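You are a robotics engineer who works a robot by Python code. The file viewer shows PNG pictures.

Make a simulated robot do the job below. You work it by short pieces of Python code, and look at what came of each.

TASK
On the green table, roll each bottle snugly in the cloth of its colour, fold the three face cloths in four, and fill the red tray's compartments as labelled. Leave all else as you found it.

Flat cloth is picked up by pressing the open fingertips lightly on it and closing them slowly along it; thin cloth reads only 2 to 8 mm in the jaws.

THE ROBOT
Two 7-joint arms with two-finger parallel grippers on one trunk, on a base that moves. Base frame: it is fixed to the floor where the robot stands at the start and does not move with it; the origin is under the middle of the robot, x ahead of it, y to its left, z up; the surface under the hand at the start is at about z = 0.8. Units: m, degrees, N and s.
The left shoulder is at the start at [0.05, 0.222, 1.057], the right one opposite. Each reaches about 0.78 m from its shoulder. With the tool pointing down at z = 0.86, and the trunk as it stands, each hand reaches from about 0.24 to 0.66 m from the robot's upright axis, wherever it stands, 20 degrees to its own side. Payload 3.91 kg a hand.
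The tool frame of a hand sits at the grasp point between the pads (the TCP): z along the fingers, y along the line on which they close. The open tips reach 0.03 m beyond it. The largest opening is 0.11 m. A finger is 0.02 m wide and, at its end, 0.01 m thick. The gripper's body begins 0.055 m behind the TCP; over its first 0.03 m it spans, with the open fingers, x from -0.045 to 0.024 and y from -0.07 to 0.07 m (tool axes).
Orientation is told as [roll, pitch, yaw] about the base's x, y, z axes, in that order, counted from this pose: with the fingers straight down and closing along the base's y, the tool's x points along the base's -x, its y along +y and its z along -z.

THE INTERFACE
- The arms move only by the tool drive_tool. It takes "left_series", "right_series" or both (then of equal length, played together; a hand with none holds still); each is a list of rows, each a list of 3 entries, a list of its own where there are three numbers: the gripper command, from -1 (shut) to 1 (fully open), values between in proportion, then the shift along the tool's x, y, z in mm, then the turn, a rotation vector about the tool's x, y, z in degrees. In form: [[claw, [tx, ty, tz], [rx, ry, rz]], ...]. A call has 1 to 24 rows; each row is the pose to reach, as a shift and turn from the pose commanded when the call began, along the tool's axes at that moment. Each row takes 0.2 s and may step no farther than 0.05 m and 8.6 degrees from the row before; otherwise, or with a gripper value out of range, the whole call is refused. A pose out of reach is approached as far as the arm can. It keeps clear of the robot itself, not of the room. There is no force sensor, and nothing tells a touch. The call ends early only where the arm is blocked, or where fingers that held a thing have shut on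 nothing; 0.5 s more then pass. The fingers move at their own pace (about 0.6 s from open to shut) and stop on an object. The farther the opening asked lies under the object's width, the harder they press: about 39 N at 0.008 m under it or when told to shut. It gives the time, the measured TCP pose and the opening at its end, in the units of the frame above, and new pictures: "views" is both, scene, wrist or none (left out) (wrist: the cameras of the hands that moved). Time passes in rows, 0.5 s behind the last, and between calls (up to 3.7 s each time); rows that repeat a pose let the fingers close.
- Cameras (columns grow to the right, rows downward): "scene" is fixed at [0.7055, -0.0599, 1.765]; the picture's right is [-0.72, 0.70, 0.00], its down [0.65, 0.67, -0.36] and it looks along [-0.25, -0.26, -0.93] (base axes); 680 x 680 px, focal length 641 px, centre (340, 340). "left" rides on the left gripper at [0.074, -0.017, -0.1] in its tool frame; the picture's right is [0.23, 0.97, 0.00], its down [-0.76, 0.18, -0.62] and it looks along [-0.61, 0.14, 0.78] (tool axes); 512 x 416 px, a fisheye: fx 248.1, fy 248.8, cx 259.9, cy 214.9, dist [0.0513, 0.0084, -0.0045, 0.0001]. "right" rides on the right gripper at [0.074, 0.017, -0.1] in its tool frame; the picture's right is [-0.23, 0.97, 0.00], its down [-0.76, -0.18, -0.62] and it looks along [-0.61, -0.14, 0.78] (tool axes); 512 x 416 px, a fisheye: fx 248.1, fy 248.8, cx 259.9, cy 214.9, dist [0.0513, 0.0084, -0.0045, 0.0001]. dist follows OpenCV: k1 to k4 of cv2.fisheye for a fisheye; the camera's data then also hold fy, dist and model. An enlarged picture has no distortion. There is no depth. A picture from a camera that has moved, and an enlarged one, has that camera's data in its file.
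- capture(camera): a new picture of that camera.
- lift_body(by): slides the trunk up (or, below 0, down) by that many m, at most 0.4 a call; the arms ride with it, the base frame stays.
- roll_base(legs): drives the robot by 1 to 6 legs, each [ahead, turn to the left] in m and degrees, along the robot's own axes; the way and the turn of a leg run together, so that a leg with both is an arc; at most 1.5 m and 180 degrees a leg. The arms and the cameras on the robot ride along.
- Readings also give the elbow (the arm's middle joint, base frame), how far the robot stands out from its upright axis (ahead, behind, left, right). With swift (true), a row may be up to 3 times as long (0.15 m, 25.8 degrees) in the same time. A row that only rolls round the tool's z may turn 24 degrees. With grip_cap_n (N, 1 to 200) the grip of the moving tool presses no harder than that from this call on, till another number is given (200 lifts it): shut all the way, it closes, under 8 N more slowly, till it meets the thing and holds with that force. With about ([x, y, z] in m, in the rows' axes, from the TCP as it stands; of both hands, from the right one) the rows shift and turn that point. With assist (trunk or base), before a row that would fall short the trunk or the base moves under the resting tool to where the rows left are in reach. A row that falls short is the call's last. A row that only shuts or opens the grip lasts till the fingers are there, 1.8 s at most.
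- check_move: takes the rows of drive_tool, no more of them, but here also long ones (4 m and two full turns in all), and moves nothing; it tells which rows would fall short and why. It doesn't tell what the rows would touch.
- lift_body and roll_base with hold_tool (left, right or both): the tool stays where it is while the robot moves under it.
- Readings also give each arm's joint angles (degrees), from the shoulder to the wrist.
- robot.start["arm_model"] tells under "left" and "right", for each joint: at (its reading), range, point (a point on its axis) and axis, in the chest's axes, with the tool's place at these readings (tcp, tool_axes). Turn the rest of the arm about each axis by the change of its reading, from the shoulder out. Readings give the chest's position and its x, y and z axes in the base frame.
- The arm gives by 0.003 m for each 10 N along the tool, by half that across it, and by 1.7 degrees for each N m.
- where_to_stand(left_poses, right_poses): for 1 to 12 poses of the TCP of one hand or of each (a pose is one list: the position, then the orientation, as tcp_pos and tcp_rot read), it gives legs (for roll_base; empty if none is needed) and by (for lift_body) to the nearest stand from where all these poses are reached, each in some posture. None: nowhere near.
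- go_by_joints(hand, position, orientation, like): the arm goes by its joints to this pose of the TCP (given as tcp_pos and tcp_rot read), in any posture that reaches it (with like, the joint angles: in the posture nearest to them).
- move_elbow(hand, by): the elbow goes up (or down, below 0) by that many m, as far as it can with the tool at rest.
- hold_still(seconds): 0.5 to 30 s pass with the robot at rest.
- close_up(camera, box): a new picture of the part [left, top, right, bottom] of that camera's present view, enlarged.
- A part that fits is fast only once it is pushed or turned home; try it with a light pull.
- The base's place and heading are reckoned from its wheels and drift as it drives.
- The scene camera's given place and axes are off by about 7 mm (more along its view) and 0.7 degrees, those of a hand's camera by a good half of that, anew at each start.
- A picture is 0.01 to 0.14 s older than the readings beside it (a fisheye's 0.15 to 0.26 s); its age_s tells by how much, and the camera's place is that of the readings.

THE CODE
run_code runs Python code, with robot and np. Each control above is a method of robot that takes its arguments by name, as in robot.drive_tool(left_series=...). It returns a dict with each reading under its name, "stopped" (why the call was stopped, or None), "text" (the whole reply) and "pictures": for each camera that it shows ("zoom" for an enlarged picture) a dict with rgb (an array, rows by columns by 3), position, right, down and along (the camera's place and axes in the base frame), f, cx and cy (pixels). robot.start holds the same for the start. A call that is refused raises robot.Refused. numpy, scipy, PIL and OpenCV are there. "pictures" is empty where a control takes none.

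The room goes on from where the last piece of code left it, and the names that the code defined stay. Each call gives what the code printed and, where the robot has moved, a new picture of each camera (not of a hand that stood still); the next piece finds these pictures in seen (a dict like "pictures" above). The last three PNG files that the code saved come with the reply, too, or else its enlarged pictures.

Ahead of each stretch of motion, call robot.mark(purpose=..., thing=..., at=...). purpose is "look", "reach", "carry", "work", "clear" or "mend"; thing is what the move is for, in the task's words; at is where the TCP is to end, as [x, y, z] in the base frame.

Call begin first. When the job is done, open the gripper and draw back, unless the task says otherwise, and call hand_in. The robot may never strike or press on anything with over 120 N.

Request:
begin()

```text
The code runs in /workdir/runs/start0.
clock: 0.0
left_tcp_pos: [0.4036, -0.0048, 1.0898]
left_tcp_rot: [0.0, -0.1, 0.0]
left_grip_width: 0.11
left_joint angles: [125.9, 10.4, -95.0, 79.6, -55.6, 97.9, -109.9]
left_elbow: [0.291, 0.256, 1.229]
right_tcp_pos: [0.3102, -0.3467, 1.1046]
right_tcp_rot: [0.1, 0.1, -0.1]
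right_grip_width: 0.11
right_joint angles: [3.9, 123.1, 22.8, 108.6, -49.2, 101.1, -151.4]
right_elbow: [0.057, -0.467, 1.227]
trunk travel left (down, up): [-0.299, 0.184]
robot x, y, heading: [0.002, 0.0007, -0.0]
stands out: [0.45, 0.29, 0.32, 0.54]
chest position: [0.0, -0.0, 1.0568]
chest axes: [[1.0, 0.0, 0.0], [0.0, 1.0, 0.0], [0.0, 0.0, 1.0]]
at 0 s; pictures: scene, right, left
```

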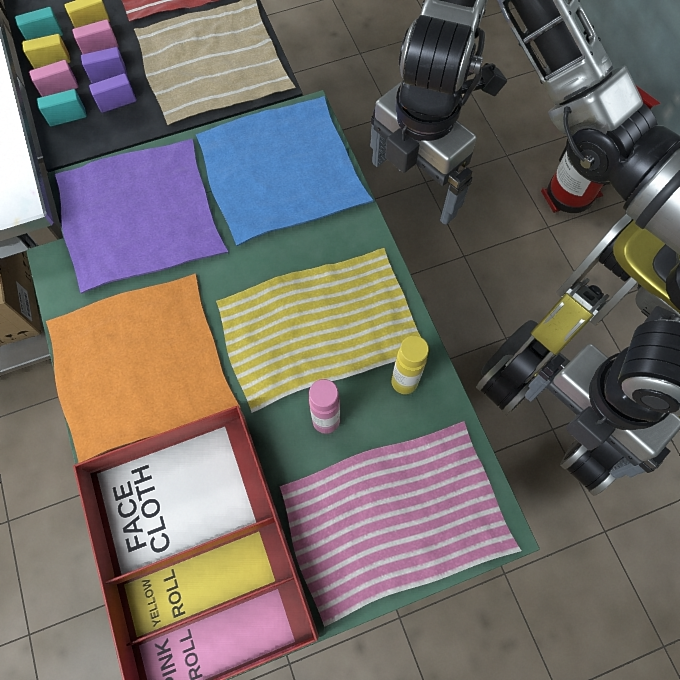

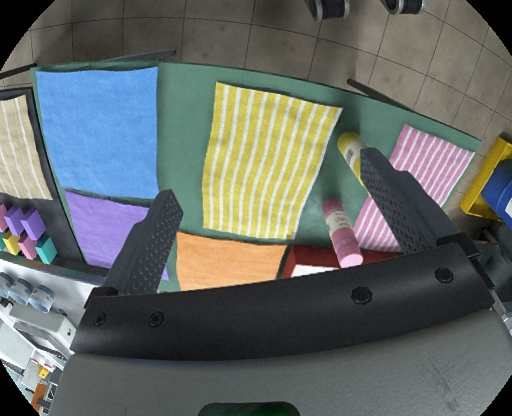

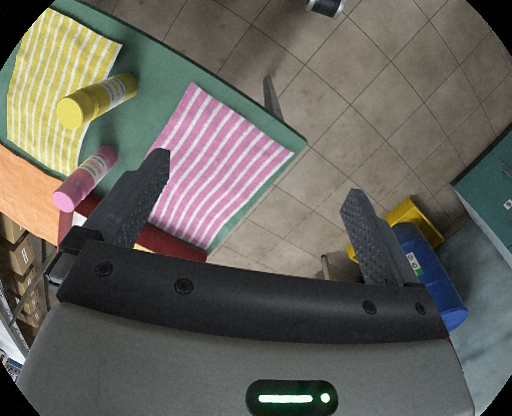

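```python
import json
s=robot.start
for k,v in s.items():
    if k=='pictures':
        for c,p in v.items():
            print(c,{a:(b if a!='rgb' else b.shape) for a,b in p.items()})
    else: print(k,v)
from PIL import Image
for i,b in enumerate([[0,60,340,400],[200,200,560,560],[40,380,340,680]]):
    r=robot.close_up(camera='scene',box=b)
    p=r['pictures']['zoom']
    print({a:(b if a!='rgb' else b.shape) for a,b in p.items()})
```

```text
stopped None
text clock: 0.0
left_tcp_pos: [0.4036, -0.0048, 1.0898]
left_tcp_rot: [0.0, -0.1, 0.0]
left_grip_width: 0.11
left_joint angles: [125.9, 10.4, -95.0, 79.6, -55.6, 97.9, -109.9]
left_elbow: [0.291, 0.256, 1.229]
right_tcp_pos: [0.3102, -0.3467, 1.1046]
right_tcp_rot: [0.1, 0.1, -0.1]
right_grip_width: 0.11
right_joint angles: [3.9, 123.1, 22.8, 108.6, -49.2, 101.1, -151.4]
right_elbow: [0.057, -0.467, 1.227]
trunk travel left (down, up): [-0.299, 0.184]
robot x, y, heading: [0.002, 0.0007, -0.0]
stands out: [0.45, 0.29, 0.32, 0.54]
chest position: [0.0, -0.0, 1.0568]
chest axes: [[1.0, 0.0, 0.0], [0.0, 1.0, 0.0], [0.0, 0.0, 1.0]]
clock 0.0
left_tcp_pos [0.4036, -0.0048, 1.0898]
left_tcp_rot [0.0, -0.1, 0.0]
left_grip_width 0.11
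left_joint angles [125.9, 10.4, -95.0, 79.6, -55.6, 97.9, -109.9]
left_elbow [0.291, 0.256, 1.229]
right_tcp_pos [0.3102, -0.3467, 1.1046]
right_tcp_rot [0.1, 0.1, -0.1]
right_grip_width 0.11
right_joint angles [3.9, 123.1, 22.8, 108.6, -49.2, 101.1, -151.4]
right_elbow [0.057, -0.467, 1.227]
trunk travel left (down, up) [-0.299, 0.184]
robot x, y, heading [0.002, 0.0007, -0.0]
stands out [0.45, 0.29, 0.32, 0.54]
chest position [0.0, -0.0, 1.0568]
chest axes [[1.0, 0.0, 0.0], [0.0, 1.0, 0.0], [0.0, 0.0, 1.0]]
scene {'position': array([ 0.7055, -0.0599,  1.765 ]), 'right': array([-0.7184,  0.6956,  0.    ]), 'down': array([ 0.6486,  0.6698, -0.3613]), 'along': array([-0.2514, -0.2596, -0.9324]), 'f': 640.7, 'cx': 340.0, 'cy': 340.0, 'age_s': 0.106, 'rgb': (680, 680, 3)}
right {'position': array([ 0.2371, -0.33  ,  1.2053]), 'right': array([0.229 , 0.9734, 0.0013]), 'down': array([ 0.7618, -0.1801,  0.6223]), 'along': array([ 0.606 , -0.1415, -0.7828]), 'f': 248.1, 'cx': 259.9, 'cy': 214.9, 'fy': 248.8, 'dist': array([ 0.0513,  0.0084, -0.0045,  0.0001]), 'model': 'fisheye', 'age_s': 0.192, 'rgb': (416, 512, 3)}
left {'position': array([ 0.3302, -0.0223,  1.189 ]), 'right': array([-0.2269,  0.974 , -0.0014]), 'down': array([0.7603, 0.1781, 0.6248]), 'along': array([ 0.6087,  0.1406, -0.7808]), 'f': 248.1, 'cx': 259.9, 'cy': 214.9, 'fy': 248.8, 'dist': array([ 0.0513,  0.0084, -0.0045,  0.0001]), 'model': 'fisheye', 'age_s': 0.181, 'rgb': (416, 512, 3)}
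arm_model {'left': {'at': [125.87, 10.4, -95.04, 79.64, -55.6, 97.85, -109.93], 'range': [[-66.0, 170.0], [-23.0, 147.0], [-147.0, 147.0], [2.0, 144.0], [-164.0, 164.0], [-115.0, 115.0], [-172.0, 172.0]], 'point': [[0.05, 0.1578, 0.0], [0.05, 0.2222, 0.0], [0.1212, 0.2384, 0.0515], [0.2911, 0.2564, 0.1722], [0.3372, 0.1776, 0.196], [0.4033, -0.0048, 0.2229], [0.4034, -0.0048, 0.1679]], 'axis': [[0.0, -1.0, 0.0], [-0.5859, 0.0, 0.8104], [-0.7971, -0.1805, -0.5763], [0.5708, 0.0865, -0.8165], [-0.3373, 0.9313, -0.1372], [0.9402, 0.3407, 0.0014], [-0.0015, 0.0001, 1.0]], 'slides': [False, False, False, False, False, False, False], 'tcp': [0.4036, -0.0048, 0.0329], 'tool_axes': [[-1.0, 0.0001, -0.0015], [0.0001, 1.0, -0.0001], [0.0015, -0.0001, -1.0]]}, 'right': {'at': [3.86, 123.05, 22.81, 108.63, -49.21, 101.09, -151.4], 'range': [[-66.0, 170.0], [-23.0, 147.0], [-147.0, 147.0], [2.0, 144.0], [-164.0, 164.0], [-115.0, 115.0], [-172.0, 172.0]], 'point': [[0.05, -0.1578, 0.0], [0.05, -0.2222, 0.0], [0.0467, -0.2971, 0.0486], [0.057, -0.4674, 0.1697], [0.1416, -0.4388, 0.2002], [0.3105, -0.3472, 0.2378], [0.3104, -0.347, 0.1828]], 'axis': [[0.0, -1.0, 0.0], [-0.9977, 0.0, -0.0672], [-0.0367, -0.8382, 0.5442], [-0.4388, 0.5027, 0.7448], [0.8625, 0.4681, 0.1922], [-0.4775, 0.8786, 0.0028], [-0.0014, 0.0024, -1.0]], 'slides': [False, False, False, False, False, False, False], 'tcp': [0.3102, -0.3467, 0.0478], 'tool_axes': [[-1.0, 0.0014, 0.0014], [0.0015, 1.0, 0.0024], [-0.0014, 0.0024, -1.0]]}}
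{'position': array([ 0.7055, -0.0599,  1.765 ]), 'right': array([-0.7184,  0.6956,  0.    ]), 'down': array([ 0.6486,  0.6698, -0.3613]), 'along': array([-0.2514, -0.2596, -0.9324]), 'f': 1281.5, 'cx': 680.0, 'cy': 560.0, 'age_s': 0.106, 'rgb': (680, 680, 3)}
{'position': array([ 0.7055, -0.0599,  1.765 ]), 'right': array([-0.7184,  0.6956,  0.    ]), 'down': array([ 0.6486,  0.6698, -0.3613]), 'along': array([-0.2514, -0.2596, -0.9324]), 'f': 1210.3, 'cx': 264.4, 'cy': 264.4, 'age_s': 0.106, 'rgb': (680, 680, 3)}
{'position': array([ 0.7055, -0.0599,  1.765 ]), 'right': array([-0.7184,  0.6956,  0.    ]), 'down': array([ 0.6486,  0.6698, -0.3613]), 'along': array([-0.2514, -0.2596, -0.9324]), 'f': 1452.4, 'cx': 680.0, 'cy': -90.7, 'age_s': 0.106, 'rgb': (680, 680, 3)}
at 0 s; pictures: 002_zoom.png, 003_zoom.png, 004_zoom.png
```

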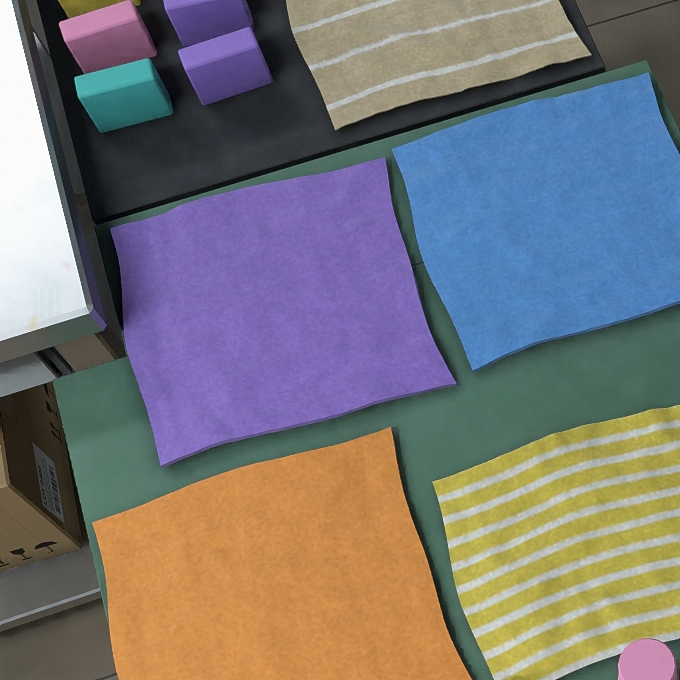

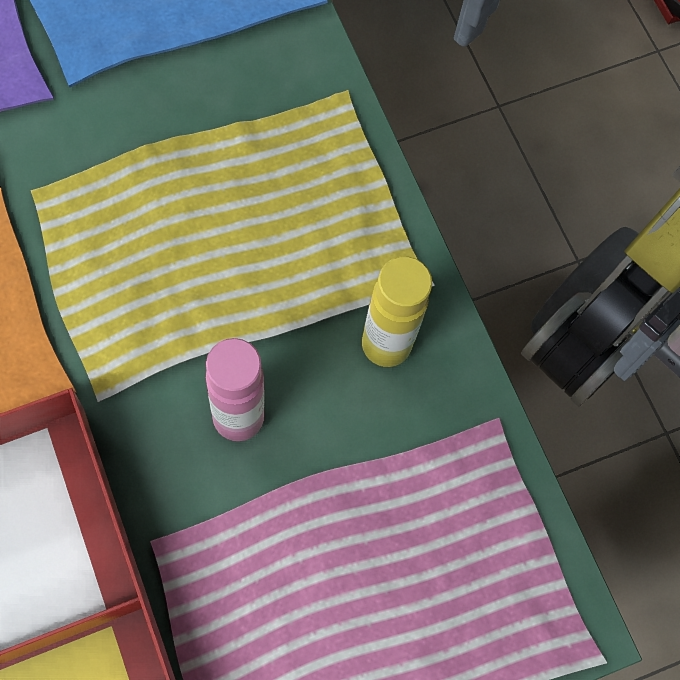

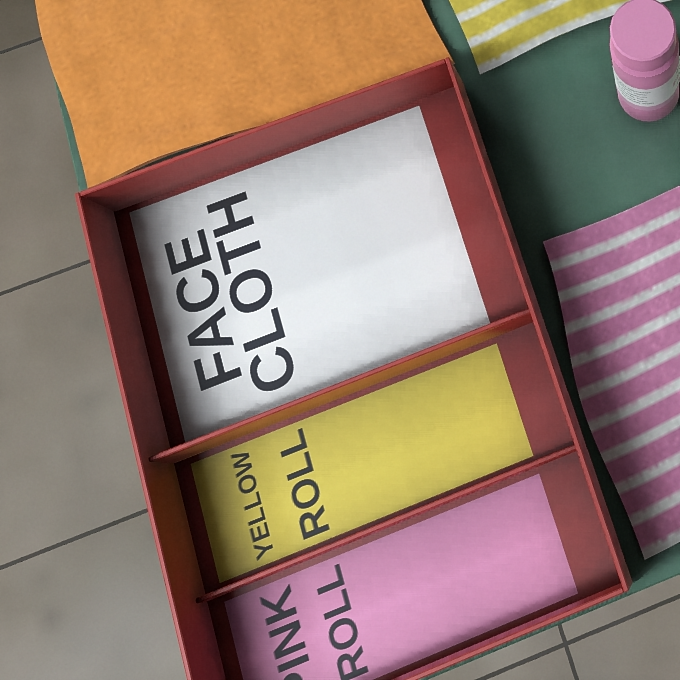

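```python
import cv2
from scipy.spatial.transform import Rotation as Rot
np.set_printoptions(precision=4,suppress=True,linewidth=150)
def axes(p):
    M=np.array([p['right'],p['down'],p['along']],float)
    u,_,vt=np.linalg.svd(M); return u@vt
def ray(p,uv):
    M=axes(p)
    x=(uv[0]-p['cx'])/p['f']; y=(uv[1]-p['cy'])/p.get('fy',p['f'])
    if p.get('model')=='fisheye':
        rd=np.hypot(x,y); k=p['dist']; th=rd
        for _ in range(20):
            th=rd/(1+k[0]*th**2+k[1]*th**4+k[2]*th**6+k[3]*th**8)
        v=np.array([x/rd*np.sin(th),y/rd*np.sin(th),np.cos(th)])
    else: v=np.array([x,y,1.]); v/=np.linalg.norm(v)
    return np.array(p['position'],float),M.T@v
def onz(p,uv,z):
    o,d=ray(p,uv); return o+d*(z-o[2])/d[2]
def proj(p,P):
    P=np.asarray(P,float); c=(P-np.array(p['position']))@axes(p).T
    if p.get('model')=='fisheye':
        r=np.hypot(c[...,0],c[...,1])+1e-12; th=np.arctan2(r,c[...,2]); k=p['dist']
        rd=th*(1+k[0]*th**2+k[1]*th**4+k[2]*th**6+k[3]*th**8)
        x=c[...,0]/r*rd; y=c[...,1]/r*rd
    else: x=c[...,0]/c[...,2]; y=c[...,1]/c[...,2]
    return np.stack([p['cx']+p['f']*x,p['cy']+p.get('fy',p['f'])*y],-1)
def tri(*obs):
    A=np.zeros((3,3));b=np.zeros(3);R=[]
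    for p,uv in obs:
        o,d=ray(p,uv);M=np.eye(3)-np.outer(d,d);A+=M;b+=M@o;R.append((o,M))
    X=np.linalg.solve(A,b)
    return X,[round(float(np.linalg.norm(M@(X-o))),4) for o,M in R]
def topview(p,z,xr,yr,res=0.001,name=None,grid=0.05):
    # up=+x, left=+y
    xs=np.arange(xr[1],xr[0],-res); ys=np.arange(yr[1],yr[0],-res)
    X,Y=np.meshgrid(xs,ys,indexing='ij')
    uv=proj(p,np.stack([X,Y,np.full_like(X,z)],-1)).astype(np.float32)
    im=cv2.remap(np.ascontiguousarray(p['rgb']),uv[...,0],uv[...,1],cv2.INTER_CUBIC)
    if grid:
        ov=im.copy()
        for x in np.arange(np.ceil(xr[0]/grid)*grid,xr[1],grid):
            r=int(round((xr[1]-x)/res)); cv2.line(ov,(0,r),(im.shape[1],r),(255,255,255),1)
        for y in np.arange(np.ceil(yr[0]/grid)*grid,yr[1],grid):
            c=int(round((yr[1]-y)/res)); cv2.line(ov,(c,0),(c,im.shape[0]),(255,255,255),1)
        im=cv2.addWeighted(im,0.7,ov,0.3,0)
        for x in np.arange(np.ceil(xr[0]/grid)*grid,xr[1],grid):
            r=int(round((xr[1]-x)/res)); cv2.putText(im,'%.2f'%x,(0,r),0,0.4,(255,255,0),1)
        for y in np.arange(np.ceil(yr[0]/grid)*grid,yr[1],grid):
            c=int(round((yr[1]-y)/res)); cv2.putText(im,'%.2f'%y,(c-15,12),0,0.4,(255,255,0),1)
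    if name: Image.fromarray(im).save(name)
    return im
P0=robot.start['pictures'];S0,R0,L0=P0['scene'],P0['right'],P0['left']
print('yellow near-right',tri((S0,(385,248)),(R0,(217,82))))
print('yellow far-right',tri((S0,(217,300)),(R0,(203,233))))
print('blue near-left',tri((S0,(373,201)),(R0,(158,67))))
print('blue far-left',tri((S0,(237,245)),(R0,(158,198))))
print('pink near-right',tri((S0,(465,422)),(R0,(405,124)),(L0,(192,83))))
print('pink near-left',tri((S0,(521,551)),(R0,(475,152)),(L0,(294,154))))
print('table corner',tri((S0,(539,550)),(L0,(307,141))))
print('yellow near-left',tri((R0,(342,107)),(L0,(123,44))))
Image.fromarray(R0['rgb']).resize((1024,832),Image.BICUBIC).save('r.png')
Image.fromarray(L0['rgb']).resize((1024,832),Image.BICUBIC).save('l.png')
topview(S0,0.80,(0.1,1.1),(-0.9,0.4),0.00125,'top.png',0.1)
```

```text
yellow near-right (array([ 0.2757, -0.401 ,  0.8044]), [0.0062, 0.0062])
yellow far-right (array([ 0.5461, -0.5165,  0.8282]), [0.0079, 0.0079])
blue near-left (array([ 0.225 , -0.48  ,  0.8102]), [0.0069, 0.0069])
blue far-left (array([ 0.4513, -0.5807,  0.8113]), [0.0089, 0.0089])
pink near-right (array([ 0.4046, -0.1034,  0.8096]), [0.0062, 0.002, 0.005])
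pink near-left (array([0.4861, 0.0787, 0.808 ]), [0.0047, 0.0025, 0.0064])
table corner (array([0.4643, 0.0972, 0.7913]), [0.006, 0.006])
yellow near-left (array([ 0.3574, -0.2223,  0.8122]), [0.0006, 0.0006])
at 0 s; pictures: r.png, l.png, top.png
```

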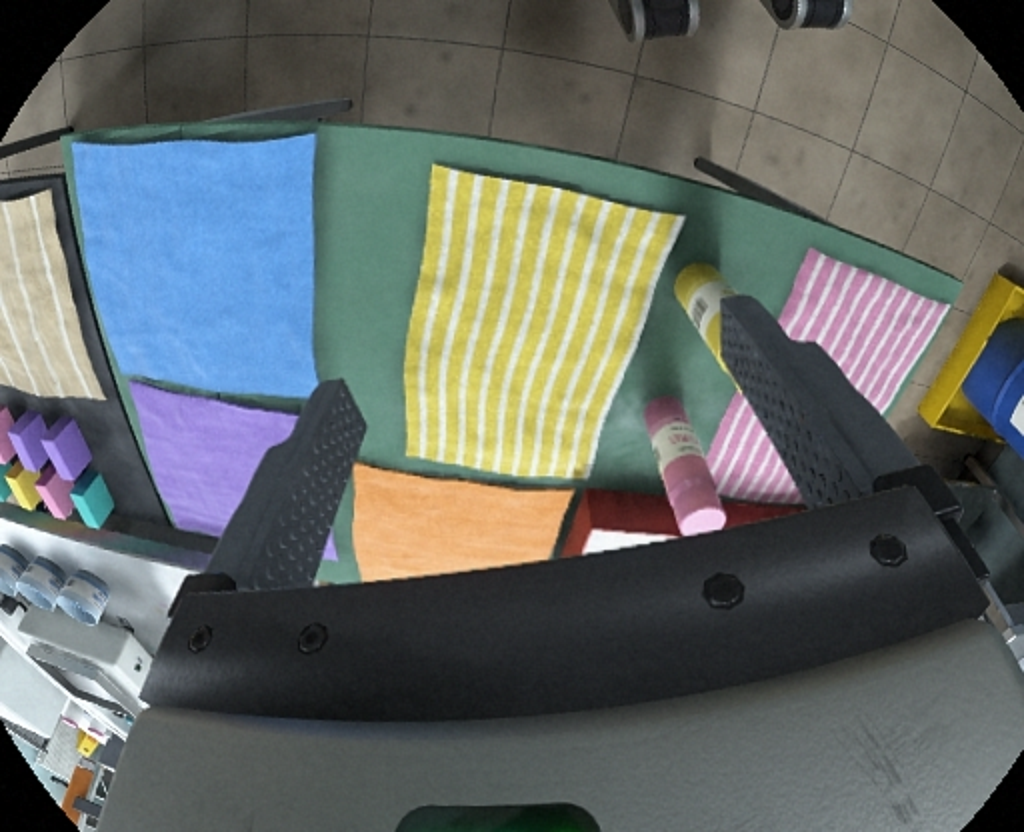

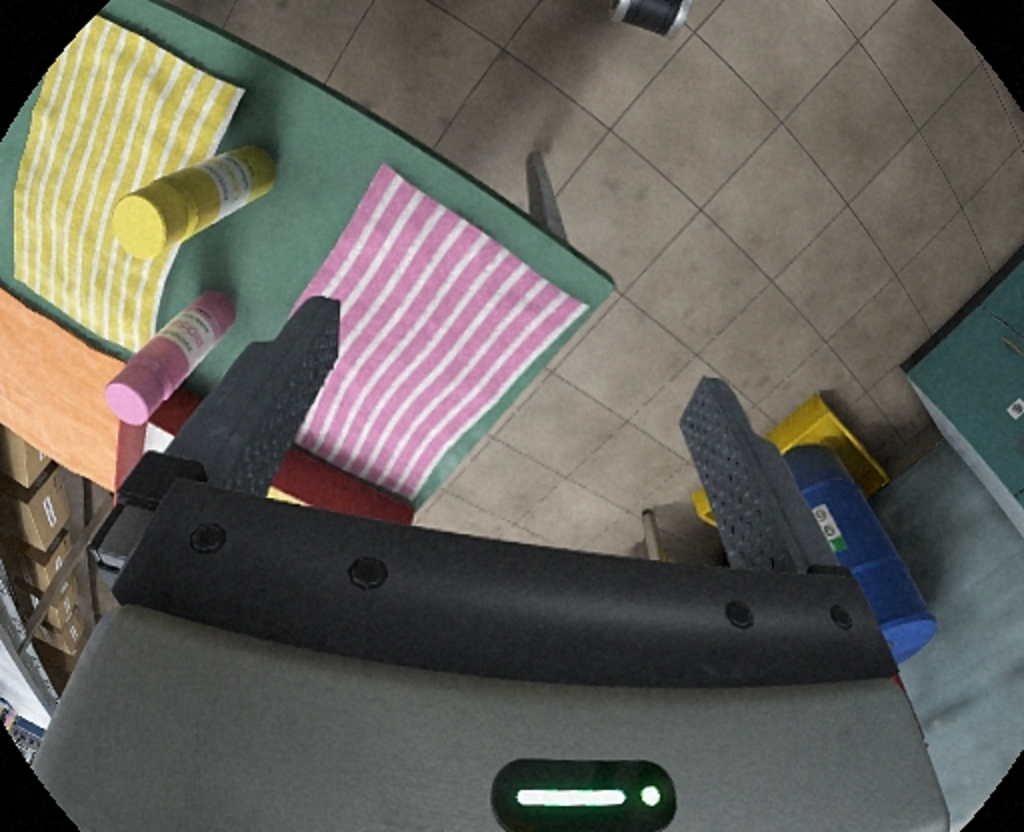

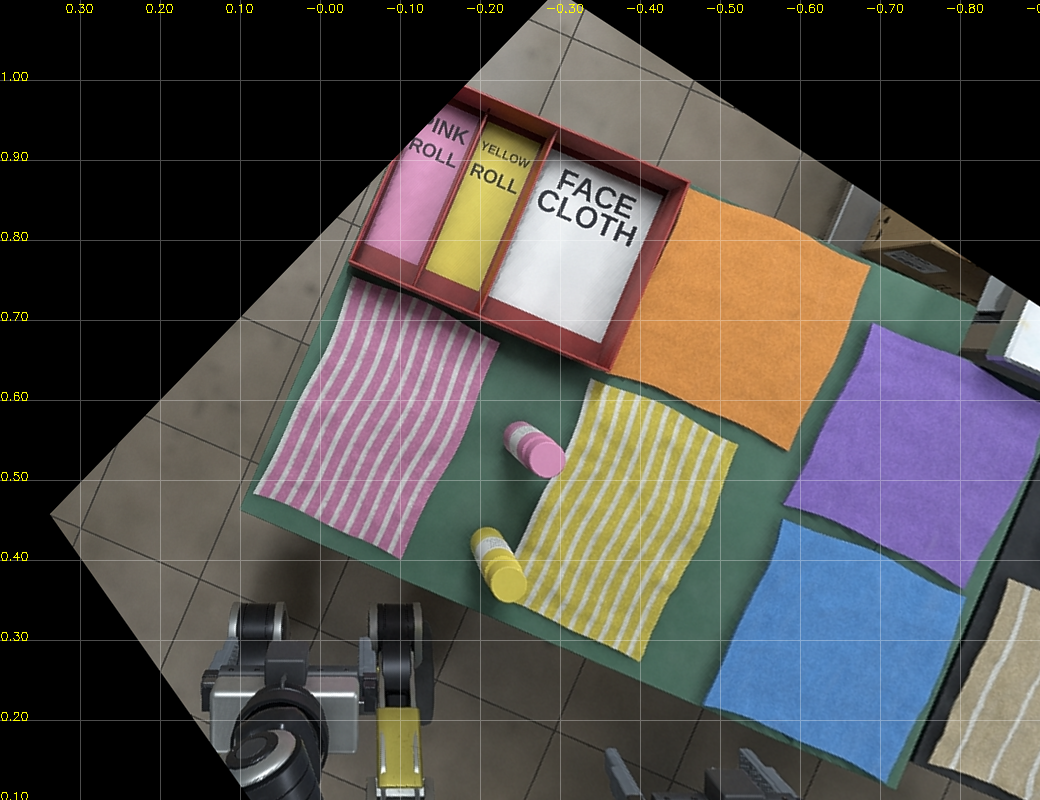

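```python
Z={}
Z['lb']=robot.close_up(camera='left',box=[20,40,200,220])['pictures']['zoom']
Z['sb']=robot.close_up(camera='scene',box=[290,310,450,470])['pictures']['zoom']
Z['base']=robot.close_up(camera='scene',box=[380,200,680,500])['pictures']['zoom']
for k,p in Z.items(): print(k,{a:(b if a!='rgb' else b.shape) for a,b in p.items()})
```

```text
lb {'position': array([ 0.3302, -0.0223,  1.189 ]), 'right': array([-0.2269,  0.974 , -0.0014]), 'down': array([0.7603, 0.1781, 0.6248]), 'along': array([ 0.6087,  0.1406, -0.7808]), 'f': 360.8, 'cx': 600.3, 'cy': 469.1, 'age_s': 0.181, 'rgb': (512, 512, 3)}
sb {'position': array([ 0.7055, -0.0599,  1.765 ]), 'right': array([-0.7184,  0.6956,  0.    ]), 'down': array([ 0.6486,  0.6698, -0.3613]), 'along': array([-0.2514, -0.2596, -0.9324]), 'f': 2723.2, 'cx': 212.5, 'cy': 127.5, 'age_s': 0.106, 'rgb': (680, 680, 3)}
base {'position': array([ 0.7055, -0.0599,  1.765 ]), 'right': array([-0.7184,  0.6956,  0.    ]), 'down': array([ 0.6486,  0.6698, -0.3613]), 'along': array([-0.2514, -0.2596, -0.9324]), 'f': 1452.4, 'cx': -90.7, 'cy': 317.3, 'age_s': 0.106, 'rgb': (680, 680, 3)}
at 0 s; pictures: 005_zoom.png, 006_zoom.png, 007_zoom.png
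```

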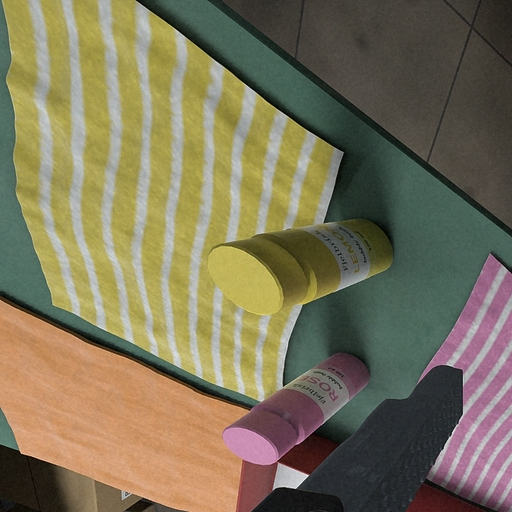

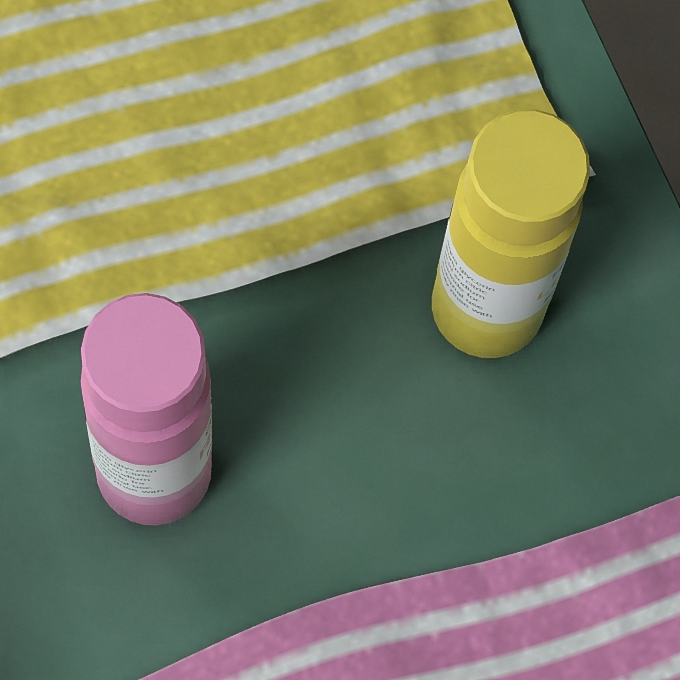

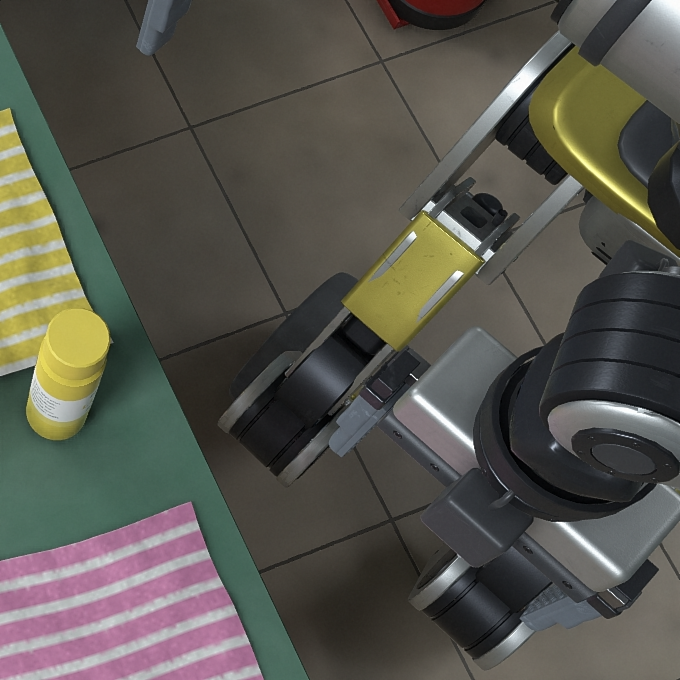

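```python
feat={
 'yNR':{'scene':(385,248),'right':(217,82)},
 'yFR':{'scene':(217,300),'right':(203,228),'left':(8,139)},
 'yFL':{'scene':(252,412),'right':(293,239)},
 'yNL':{'scene':(429,351),'right':(342,107),'left':(122,44)},
 'bNL':{'scene':(373,201),'right':(158,67)},
 'bNR':{'scene':(324,96),'right':(36,71)},
 'pNR':{'scene':(465,422),'right':(405,124),'left':(192,83)},
 'pNL':{'scene':(521,551),'right':(475,152),'left':(294,152)},
 'pFL':{'scene':(324,626),'left':(207,250)},
 'tNL':{'scene':(539,550),'left':(307,141)},
 'oNR':{'scene':(196,274),'right':(178,232)},
 'tray':{'scene':(239,406),'right':(294,246)},
}
ZF={};tiles=[]
for n,d in feat.items():
    for c,(u,v) in d.items():
        h=20; W,H=(680,680) if c=='scene' else (512,416)
        u=min(max(u,h),W-h); v=min(max(v,h),H-h)
        p=robot.close_up(camera=c,box=[u-h,v-h,u+h,v+h])['pictures']['zoom']
        ZF[n,c]=p
        im=cv2.resize(p['rgb'],(200,200),interpolation=cv2.INTER_AREA).copy()
        for g in range(0,200,20):
            cv2.line(im,(g,0),(g,4),(255,255,255),1);cv2.line(im,(0,g),(4,g),(255,255,255),1)
        cv2.putText(im,n+' '+c,(8,195),0,0.45,(255,255,255),1)
        tiles.append(im)
print(len(tiles),[ (k,p['rgb'].shape) for k,p in ZF.items()])
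def montage(tiles,nc,name):
    tiles=list(tiles)
    while len(tiles)%nc: tiles.append(np.zeros_like(tiles[0]))
    Image.fromarray(np.vstack([np.hstack(tiles[i:i+nc]) for i in range(0,len(tiles),nc)])).save(name)
montage(tiles[:15],5,'m1.png');montage(tiles[15:],5,'m2.png')
```

```text
28 [(('yNR', 'scene'), (680, 680, 3)), (('yNR', 'right'), (512, 512, 3)), (('yFR', 'scene'), (680, 680, 3)), (('yFR', 'right'), (512, 512, 3)), (('yFR', 'left'), (512, 512, 3)), (('yFL', 'scene'), (680, 680, 3)), (('yFL', 'right'), (512, 512, 3)), (('yNL', 'scene'), (680, 680, 3)), (('yNL', 'right'), (512, 512, 3)), (('yNL', 'left'), (512, 512, 3)), (('bNL', 'scene'), (680, 680, 3)), (('bNL', 'right'), (512, 512, 3)), (('bNR', 'scene'), (680, 680, 3)), (('bNR', 'right'), (512, 512, 3)), (('pNR', 'scene'), (680, 680, 3)), (('pNR', 'right'), (512, 512, 3)), (('pNR', 'left'), (512, 512, 3)), (('pNL', 'scene'), (680, 680, 3)), (('pNL', 'right'), (512, 512, 3)), (('pNL', 'left'), (512, 512, 3)), (('pFL', 'scene'), (680, 680, 3)), (('pFL', 'left'), (512, 512, 3)), (('tNL', 'scene'), (680, 680, 3)), (('tNL', 'left'), (512, 512, 3)), (('oNR', 'scene'), (680, 680, 3)), (('oNR', 'right'), (512, 512, 3)), (('tray', 'scene'), (680, 680, 3)), (('tray', 'right'), (512, 512, 3))]
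at 0 s; pictures: m1.png, m2.png
```

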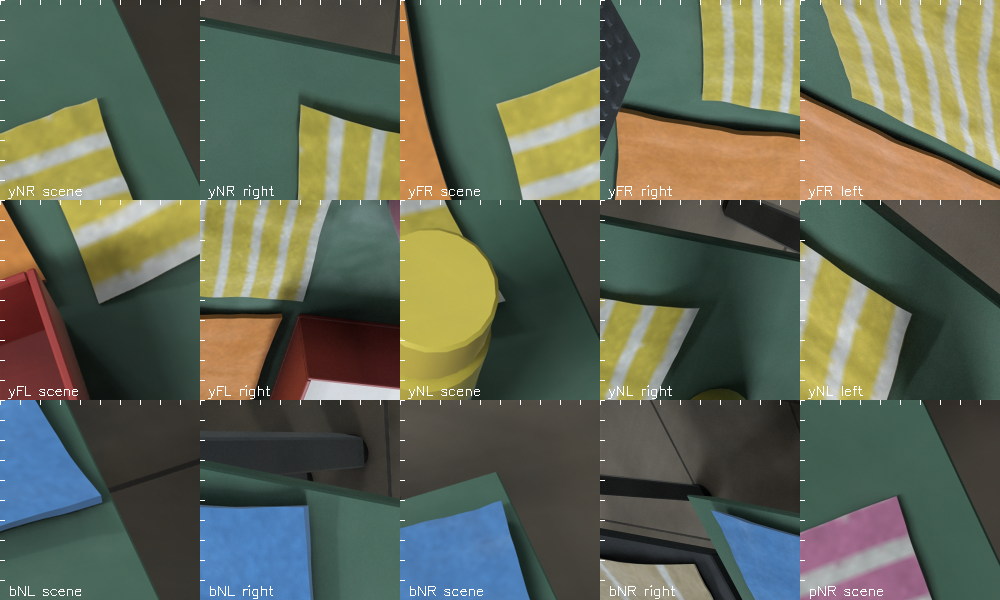

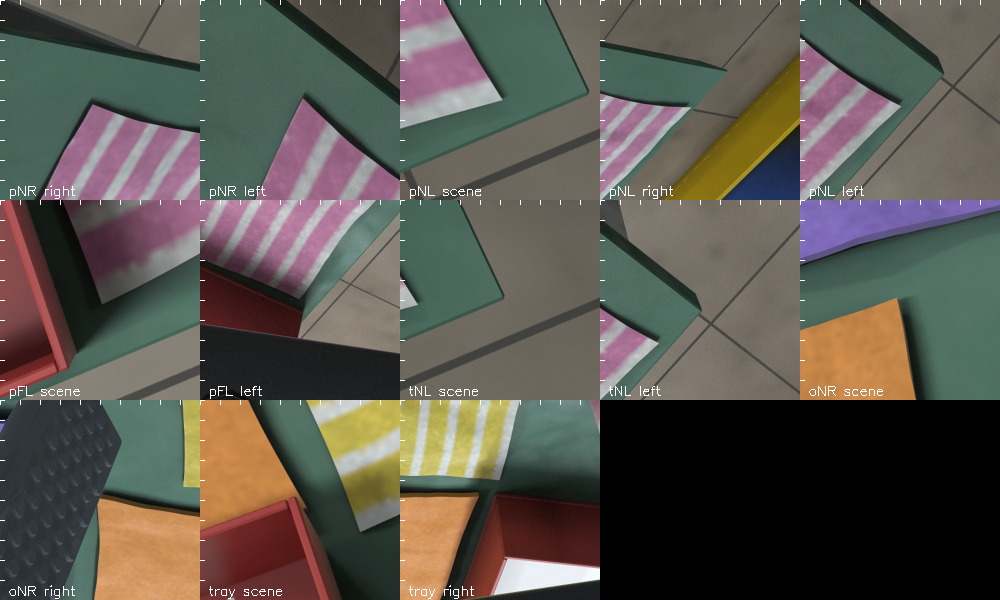

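```python
from scipy.optimize import least_squares
picks=[('yNR','yNR','scene',97,98),('yNR','yNR','right',101,104),
('yFR','yFR','scene',96,104),('yFR','yFR','right',103,100),('yFR','yFR','left',52,97),
('yFL','yFL','scene',99,103),('yFL','yFL','right',103,101),
('yNL','yNL','scene',105,101),('yNL','yNL','right',99,109),('yNL','yNL','left',111,113),
('bNL','bNL','scene',101,97),('bNL','bNL','right',107,106),
('bNR','bNR','scene',101,101),('bNR','bNR','right',112,111),
('tNR','bNR','scene',96,72),('tNR','bNR','right',88,95),
('pNR','pNR','scene',97,95),('pNR','pNR','right',92,104),('pNR','pNR','left',103,99),
('pNL','pNL','scene',102,99),('pNL','pNL','right',90,107),('pNL','pNL','left',100,105),
('pFL','pFL','scene',102,103),('pFL','pFL','left',100,99),
('tNL','tNL','scene',103,97),('tNL','tNL','left',101,115),('tNL','pNL','right',126,71),
('oNR','oNR','scene',97,98),('oNR','oNR','right',99,98),
('tray','tray','scene',93,99),('tray','tray','right',107,158)]
OBS=[]
for n,t,c,u,v in picks:
    p=ZF[t,c]; s_=p['rgb'].shape[0]/200
    OBS.append((n,c,p,((u+.5)*s_,(v+.5)*s_)))
CAL={c:np.zeros(6) for c in ['scene','left','right']}
def corr(p,c,cal=None):
    k=(cal or CAL)[c]; M=axes(p)
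    q=dict(p); q['position']=np.array(p['position'])+M.T@k[:3]
    M2=(M.T@Rot.from_rotvec(k[3:]).as_matrix()).T
    q['right'],q['down'],q['along']=M2
    return q
names=sorted({o[0] for o in OBS})
X0=np.array([tri(*[(o[2],o[3]) for o in OBS if o[0]==n])[0] for n in names])
cams=['scene','left','right']
def res(x):
    cal={c:x[6*i:6*i+6] for i,c in enumerate(cams)}; X=x[20:].reshape(-1,3); r=[]
    for n,c,p,uv in OBS:
        o,d=ray(corr(p,c,cal),uv); e=X[names.index(n)]-o; e=e-d*(e@d); r+=list(e/0.0006)
    for c in cams:
        k=1 if c=='scene' else 0.55
        r+=list(cal[c][:3]/(np.array([.004,.004,.007])*k))+list(cal[c][3:]/np.radians(0.45*k))
    for i,n in enumerate(names):
        if n in('tNR','tNL'): r.append((X[i,2]-x[18])/0.0005)
        elif n[0] in 'yp': r.append((X[i,2]-x[18]-x[19])/0.001)
    r.append((x[19]-0.003)/0.003)
    return np.array(r)
sol=least_squares(res,np.r_[np.zeros(18),0.8,0.003,X0.ravel()])
x=sol.x; print(sol.cost,x[18:20]); cov=np.linalg.inv(sol.jac.T@sol.jac); print('sd z',np.sqrt(cov[18,18]))
for i,c in enumerate(cams): CAL[c]=x[6*i:6*i+6]; print(c,CAL[c][:3],np.degrees(CAL[c][3:]))
PT=dict(zip(names,x[20:].reshape(-1,3)))
for n in names: print(n,PT[n])
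d=PT['tNL']-PT['tNR']; print(np.degrees(np.arctan2(d[0],d[1])),np.linalg.norm(d))
```

```text
13.012075626053344 [0.8101 0.0036]
sd z 0.003978213577621203
scene [-0.0007 -0.0017 -0.0002] [ 0.3379 -0.3486 -0.1701]
left [ 0.0002  0.0001 -0.0022] [-0.1966  0.037  -0.1545]
right [ 0.0005 -0.0002  0.0028] [-0.0427 -0.089   0.2086]
bNL [ 0.2268 -0.4826  0.8172]
bNR [ 0.1324 -0.7074  0.8197]
oNR [ 0.5405 -0.5856  0.8183]
pFL [ 0.753  -0.0475  0.8133]
pNL [0.4847 0.073  0.8135]
pNR [ 0.4036 -0.1087  0.8132]
tNL [0.4645 0.0906 0.8102]
tNR [ 0.1178 -0.7257  0.81  ]
tray [ 0.6412 -0.3471  0.8733]
yFL [ 0.6278 -0.3432  0.8127]
yFR [ 0.5471 -0.5255  0.8144]
yNL [ 0.3597 -0.2223  0.8154]
yNR [ 0.2779 -0.4049  0.8137]
23.009854431073293 0.8868802056902244
at 0 s; pictures: none, as the robot has not moved
```

```python
A=np.radians(-23.0)
RT=Rot.from_euler('z',A).as_matrix()   # table->base
def T2B(p): return np.asarray(p,float)@RT.T
def B2T(p): return np.asarray(p,float)@RT
def tview(p,z,ur,vr,res=0.001,name=None,grid=0.05):
    q=dict(p)
    for k in('position','right','down','along'): q[k]=B2T(p[k])
    return topview(q,z,ur,vr,res,name,grid)
ZT=0.81
S0c=corr(S0,'scene')
tview(S0c,ZT+0.004,(0.3,1.05),(-0.72,0.36),0.001,'top.png',0.05)
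for n in names: print(n,B2T(PT[n]))
sb=corr(Z['sb'],'scene'); lb=corr(Z['lb'],'left')
yt=tri((sb,(528,166)),(lb,(246,280))); pt=tri((sb,(143,353)),(lb,(251,446)))
print('yellow top',B2T(yt[0]),yt[1],'pink top',B2T(pt[0]),pt[1])
print('cap dia',np.linalg.norm(onz(sb,(469,166),yt[0][2])-onz(sb,(588,166),yt[0][2])),np.linalg.norm(onz(sb,(82,353),pt[0][2])-onz(sb,(204,353),pt[0][2])))
print('body dia',np.linalg.norm(onz(sb,(432,300),ZT)-onz(sb,(545,318),ZT)),np.linalg.norm(onz(sb,(94,470),ZT)-onz(sb,(211,470),ZT)))
print('base ctr',B2T(onz(sb,(488,303),ZT)),B2T(onz(sb,(152,469),ZT)))
for uv in [(239,406),(75,465),(318,639),(107,582),(274,519),(128,645),(295,578)]: print(uv,B2T(onz(S0c,uv,0.873)))
```

```text
bNL [ 0.3974 -0.3556  0.8172]
bNR [ 0.3982 -0.5994  0.8197]
oNR [ 0.7264 -0.3278  0.8183]
pFL [0.7117 0.2505 0.8133]
pNL [0.4176 0.2566 0.8135]
pNR [0.414  0.0576 0.8132]
tNL [0.3922 0.2649 0.8102]
tNR [ 0.392 -0.622  0.81 ]
tray [ 0.7259 -0.069   0.8733]
yFL [ 0.712  -0.0706  0.8127]
yFR [ 0.7089 -0.27    0.8144]
yNL [ 0.418  -0.0641  0.8154]
yNR [ 0.414  -0.2642  0.8137]
yellow top [ 0.4737 -0.0337  0.9548] [0.0003, 0.0003] pink top [ 0.6098 -0.0185  0.9565] [0.0001, 0.0001]
cap dia 0.03784055760869596 0.03774967040400247
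body dia 0.0418310895238906 0.04206482560496539
base ctr [ 0.4732 -0.0341  0.81  ] [ 0.6104 -0.0194  0.81  ]
(239, 406) [ 0.724  -0.0681  0.873 ]
(75, 465) [ 0.9633 -0.0684  0.873 ]
(318, 639) [0.7222 0.2585 0.873 ]
(107, 582) [0.9566 0.0973 0.873 ]
(274, 519) [0.7272 0.0993 0.873 ]
(128, 645) [0.9489 0.1799 0.873 ]
(295, 578) [0.7254 0.1799 0.873 ]
at 0 s; pictures: top.png
```

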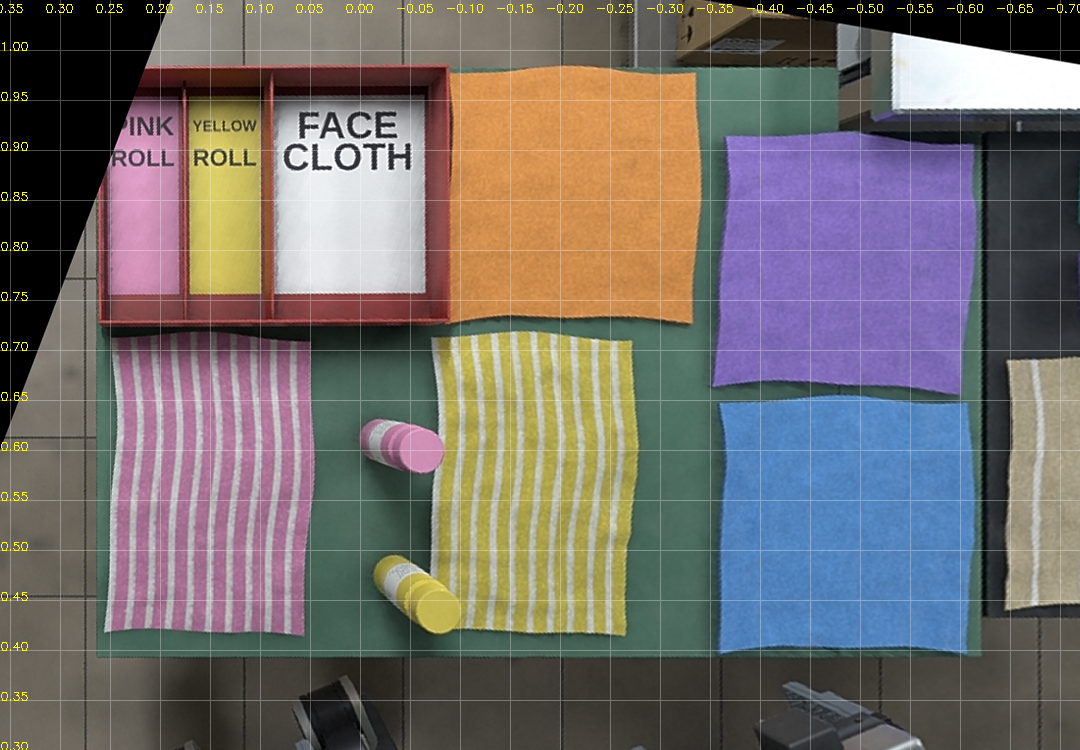

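```python
R0c=corr(R0,'right');L0c=corr(L0,'left')
print('knee R',tri((S0c,(499,392)),(R0c,(330,10))))
print('knee L',tri((S0c,(590,468)),(R0c,(404,6)),(L0c,(325,7))))
print('legs',B2T(onz(R0c,(175,52),0)),B2T(onz(R0c,(350,81),0)),B2T(onz(L0c,(267,77),0)))
def rpy(Rm):  # tool matrix -> rpy as told
    return Rot.from_matrix(Rm@np.diag([-1,1,-1])).as_euler('xyz',degrees=True)
def Rof(r): return Rot.from_euler('xyz',r,degrees=True).as_matrix()@np.diag([-1,1,-1])
for pose in [[0.84,0.14,0.85],[0.84,0.22,0.85],[0.96,-0.1,0.84]]:
    r=robot.where_to_stand(left_poses=[list(T2B(pose))+[0,0,-23]]); print(r['text'])
r=robot.where_to_stand(right_poses=[list(T2B([0.9,-0.58,0.84]))+[0,0,-23]]); print(r['text'])
a=robot.close_up(camera='right',box=[280,0,440,100]);b=robot.close_up(camera='right',box=[0,30,200,130]);c=robot.close_up(camera='scene',box=[0,100,160,380])
```

```text
knee R (array([ 0.1818, -0.1178,  0.4375]), [0.0018, 0.0018])
knee L (array([0.1804, 0.1172, 0.4402]), [0.0071, 0.0047, 0.0062])
legs [ 0.4275 -0.5845  0.    ] [0.4251 0.2384 0.    ] [0.4223 0.2252 0.    ]
legs: [[0.0, -45.0], [0.2121, 0.0], [0.0, -15.0]]
by: 0.0
legs: [[0.0, -45.0], [0.2121, 0.0], [0.0, -15.0]]
by: 0.0
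legs: [[0.0, -29.7], [1.2093, 0.0], [0.0, 29.7]]
by: 0.0
legs: [[0.0, -26.6], [1.1739, 0.0], [0.0, 11.6]]
by: 0.0
at 0 s; pictures: scene, 040_zoom.png, 041_zoom.png, 042_zoom.png
```

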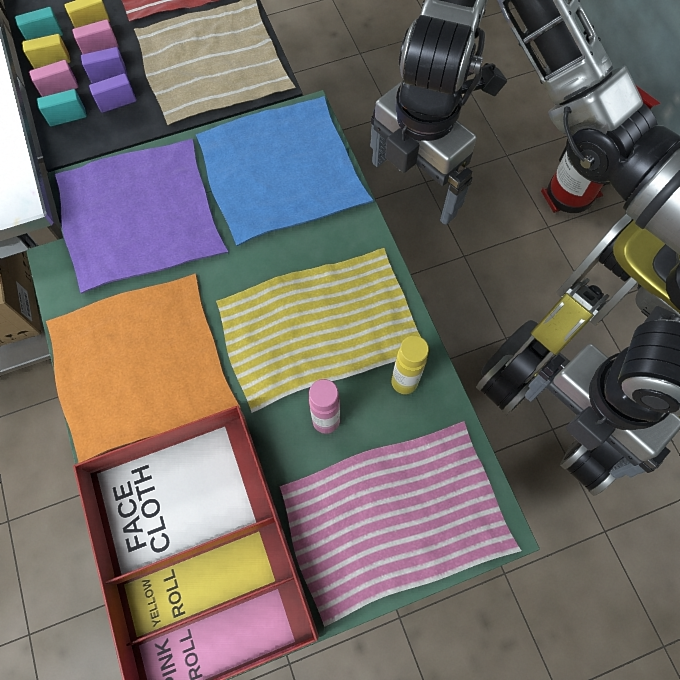

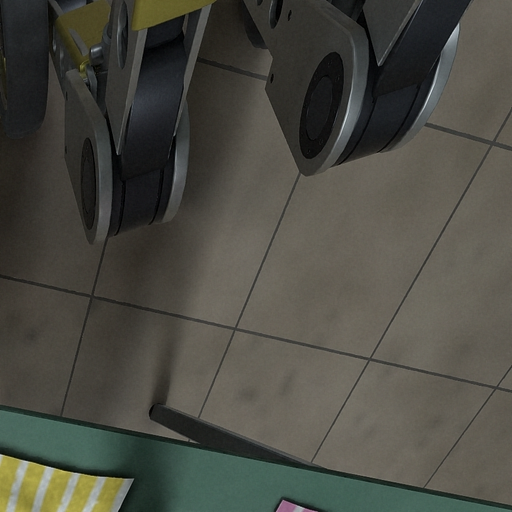

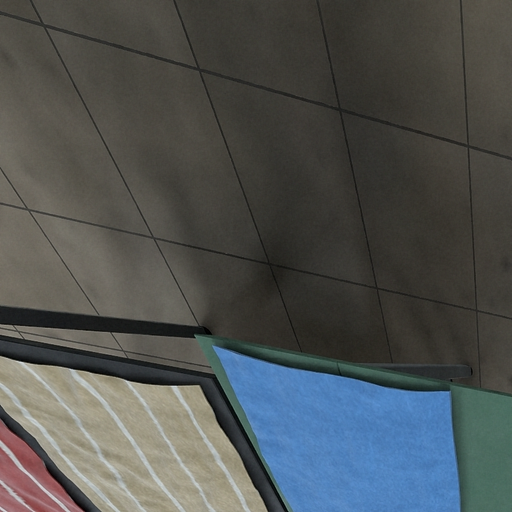

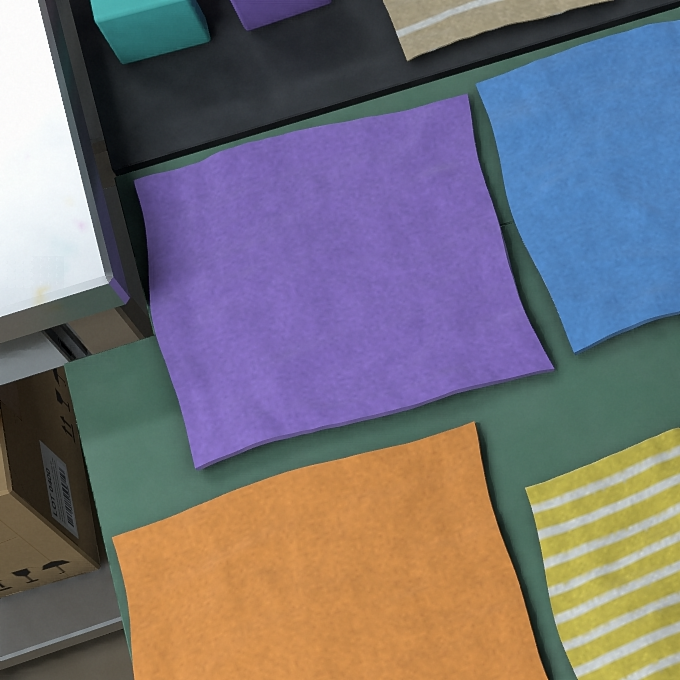

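```python
from scipy.spatial.transform import Slerp
from scipy.interpolate import PchipInterpolator, CubicSpline
AM=robot.start['arm_model']
def fk(h,q,full=False):
    m=AM[h]; Rm=np.eye(3); t=np.zeros(3); pts=[]
    for i in range(7):
        a=np.array(m['axis'][i]);a=a/np.linalg.norm(a); p=np.array(m['point'][i])
        pts.append(Rm@p+t)
        Ri=Rot.from_rotvec(a*np.radians(q[i]-m['at'][i])).as_matrix()
        t=Rm@(p-Ri@p)+t; Rm=Rm@Ri
    out=(Rm@np.array(m['tcp'])+t,Rm@np.array(m['tool_axes']).T)
    return out+(np.array(pts),) if full else out
def ik(h,p,Rm,q0,stand,w=2e-5):
    # p,Rm in table frame; stand=(u,v,heading deg,chest z)
    Rc=Rot.from_euler('z',stand[2],degrees=True).as_matrix(); o=np.array([stand[0],stand[1],stand[3]])
    pc=Rc.T@(np.array(p)-o); Rt=Rc.T@Rm; rg=np.array(AM[h]['range'])
    def f(q):
        a,b=fk(h,q); return np.r_[a-pc,0.2*Rot.from_matrix(b@Rt.T).as_rotvec(),w*(q-q0)]
    s=least_squares(f,np.clip(q0,rg[:,0]+3.1,rg[:,1]-3.1),bounds=(rg[:,0]+3,rg[:,1]-3))
    return s.x,np.linalg.norm(s.fun[:6]),fk(h,s.x,True)[2]@Rc.T+o
def RR(yaw=0,au=0,av=0):
    # tool down, yawed, then turned about table u (au) and about table v (av)
    return (Rot.from_euler('y',av,degrees=True)*Rot.from_euler('x',au,degrees=True)*Rot.from_euler('z',yaw,degrees=True)).as_matrix()@np.diag([-1.,1,-1])
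print(RR(-90,70),RR(90,-70))
st=(0.10,0,0,1.057)
for h,sg,b,vc in(('right',1,(0.4735,-0.034),-0.167),('left',-1,(0.610,-0.019),0.155)):
    q=np.array(AM[h]['at'])
    seq=[([b[0],b[1]-sg*0.12,1.0],RR(-90*sg,35*sg)),([b[0],b[1]-sg*0.015,0.9],RR(-90*sg,70*sg)),([0.54,vc,0.93],RR(-90*sg,25*sg)),([0.54,vc,0.85],RR(-90*sg,-20*sg)),([0.44,vc,0.84],RR(-90*sg)),([0.58,vc,0.88],RR(-90*sg,0,45)),([0.52,vc,0.85],RR(-90*sg,0,-45)),([0.68,vc,0.85],RR(-90*sg,0,45))]
    for p,Rm in seq:
        q,e,pts=ik(h,p,Rm,q,st); print(h,np.round(p,2),np.round(q),round(e,4),'elbow',pts[3].round(2))
```

```text
[[-0.      1.      0.    ]
 [ 0.342   0.      0.9397]
 [ 0.9397  0.     -0.342 ]] [[-0.     -1.      0.    ]
 [-0.342   0.     -0.9397]
 [ 0.9397 -0.     -0.342 ]]
right [ 0.47 -0.15  1.  ] [-19. 144.  17. 117.  -6.  48. -81.] 0.0 elbow [ 0.25 -0.39  1.28]
right [ 0.47 -0.05  0.9 ] [ -63.  136.   36.  118.   34.   29. -135.] 0.0 elbow [ 0.35 -0.42  1.14]
right [ 0.54 -0.17  0.93] [-41. 144.  29. 104. -27.  49. -69.] 0.0 elbow [ 0.32 -0.39  1.23]
right [ 0.54 -0.17  0.85] [-63. 144.  55. 110. -84.  75. -23.] 0.0452 elbow [ 0.38 -0.38  1.16]
right [ 0.44 -0.17  0.84] [-63. 136.  53. 127. -84.  65. -14.] 0.0 elbow [ 0.36 -0.42  1.15]
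right [ 0.58 -0.17  0.88] [-63. 144.  49.  85. -40.  87. -55.] 0.1002 elbow [ 0.38 -0.38  1.16]
right [ 0.52 -0.17  0.85] [ -63.  140.   42.  137. -148.   66.   27.] 0.0 elbow [ 0.37 -0.4   1.15]
right [ 0.68 -0.17  0.85] [-63. 144.  46.  79. -42.  77. -60.] 0.1673 elbow [ 0.38 -0.39  1.16]
left [0.61 0.1  1.  ] [ 114.   37. -109.   81.  -42.   67.  -55.] 0.0 elbow [0.38 0.39 1.15]
left [ 0.61 -0.    0.9 ] [ 79.  34. -91.  81. -28.  43. -80.] 0.0 elbow [0.4  0.37 1.01]
left [0.54 0.16 0.93] [ 110.   52. -107.  104.  -61.   67.  -44.] 0.0 elbow [0.34 0.44 1.12]
left [0.54 0.16 0.85] [ 111.   23. -123.   98.  -81.   83.  -22.] 0.0 elbow [0.42 0.32 1.15]
left [0.44 0.16 0.84] [ 112.   43. -121.  127.  -86.   68.  -12.] 0.0 elbow [0.37 0.41 1.13]
left [0.58 0.16 0.88] [ 101.    4. -144.   39.  -24.  112.  -71.] 0.0037 elbow [0.45 0.23 1.1 ]
left [0.52 0.16 0.85] [  96.   48. -114.  136. -148.   78.   11.] 0.0 elbow [0.36 0.43 1.07]
left [0.68 0.16 0.85] [  90.   -2. -144.   12.  -29.  112.  -79.] 0.0669 elbow [0.45 0.2  1.04]
at 0 s; pictures: none, as the robot has not moved
```

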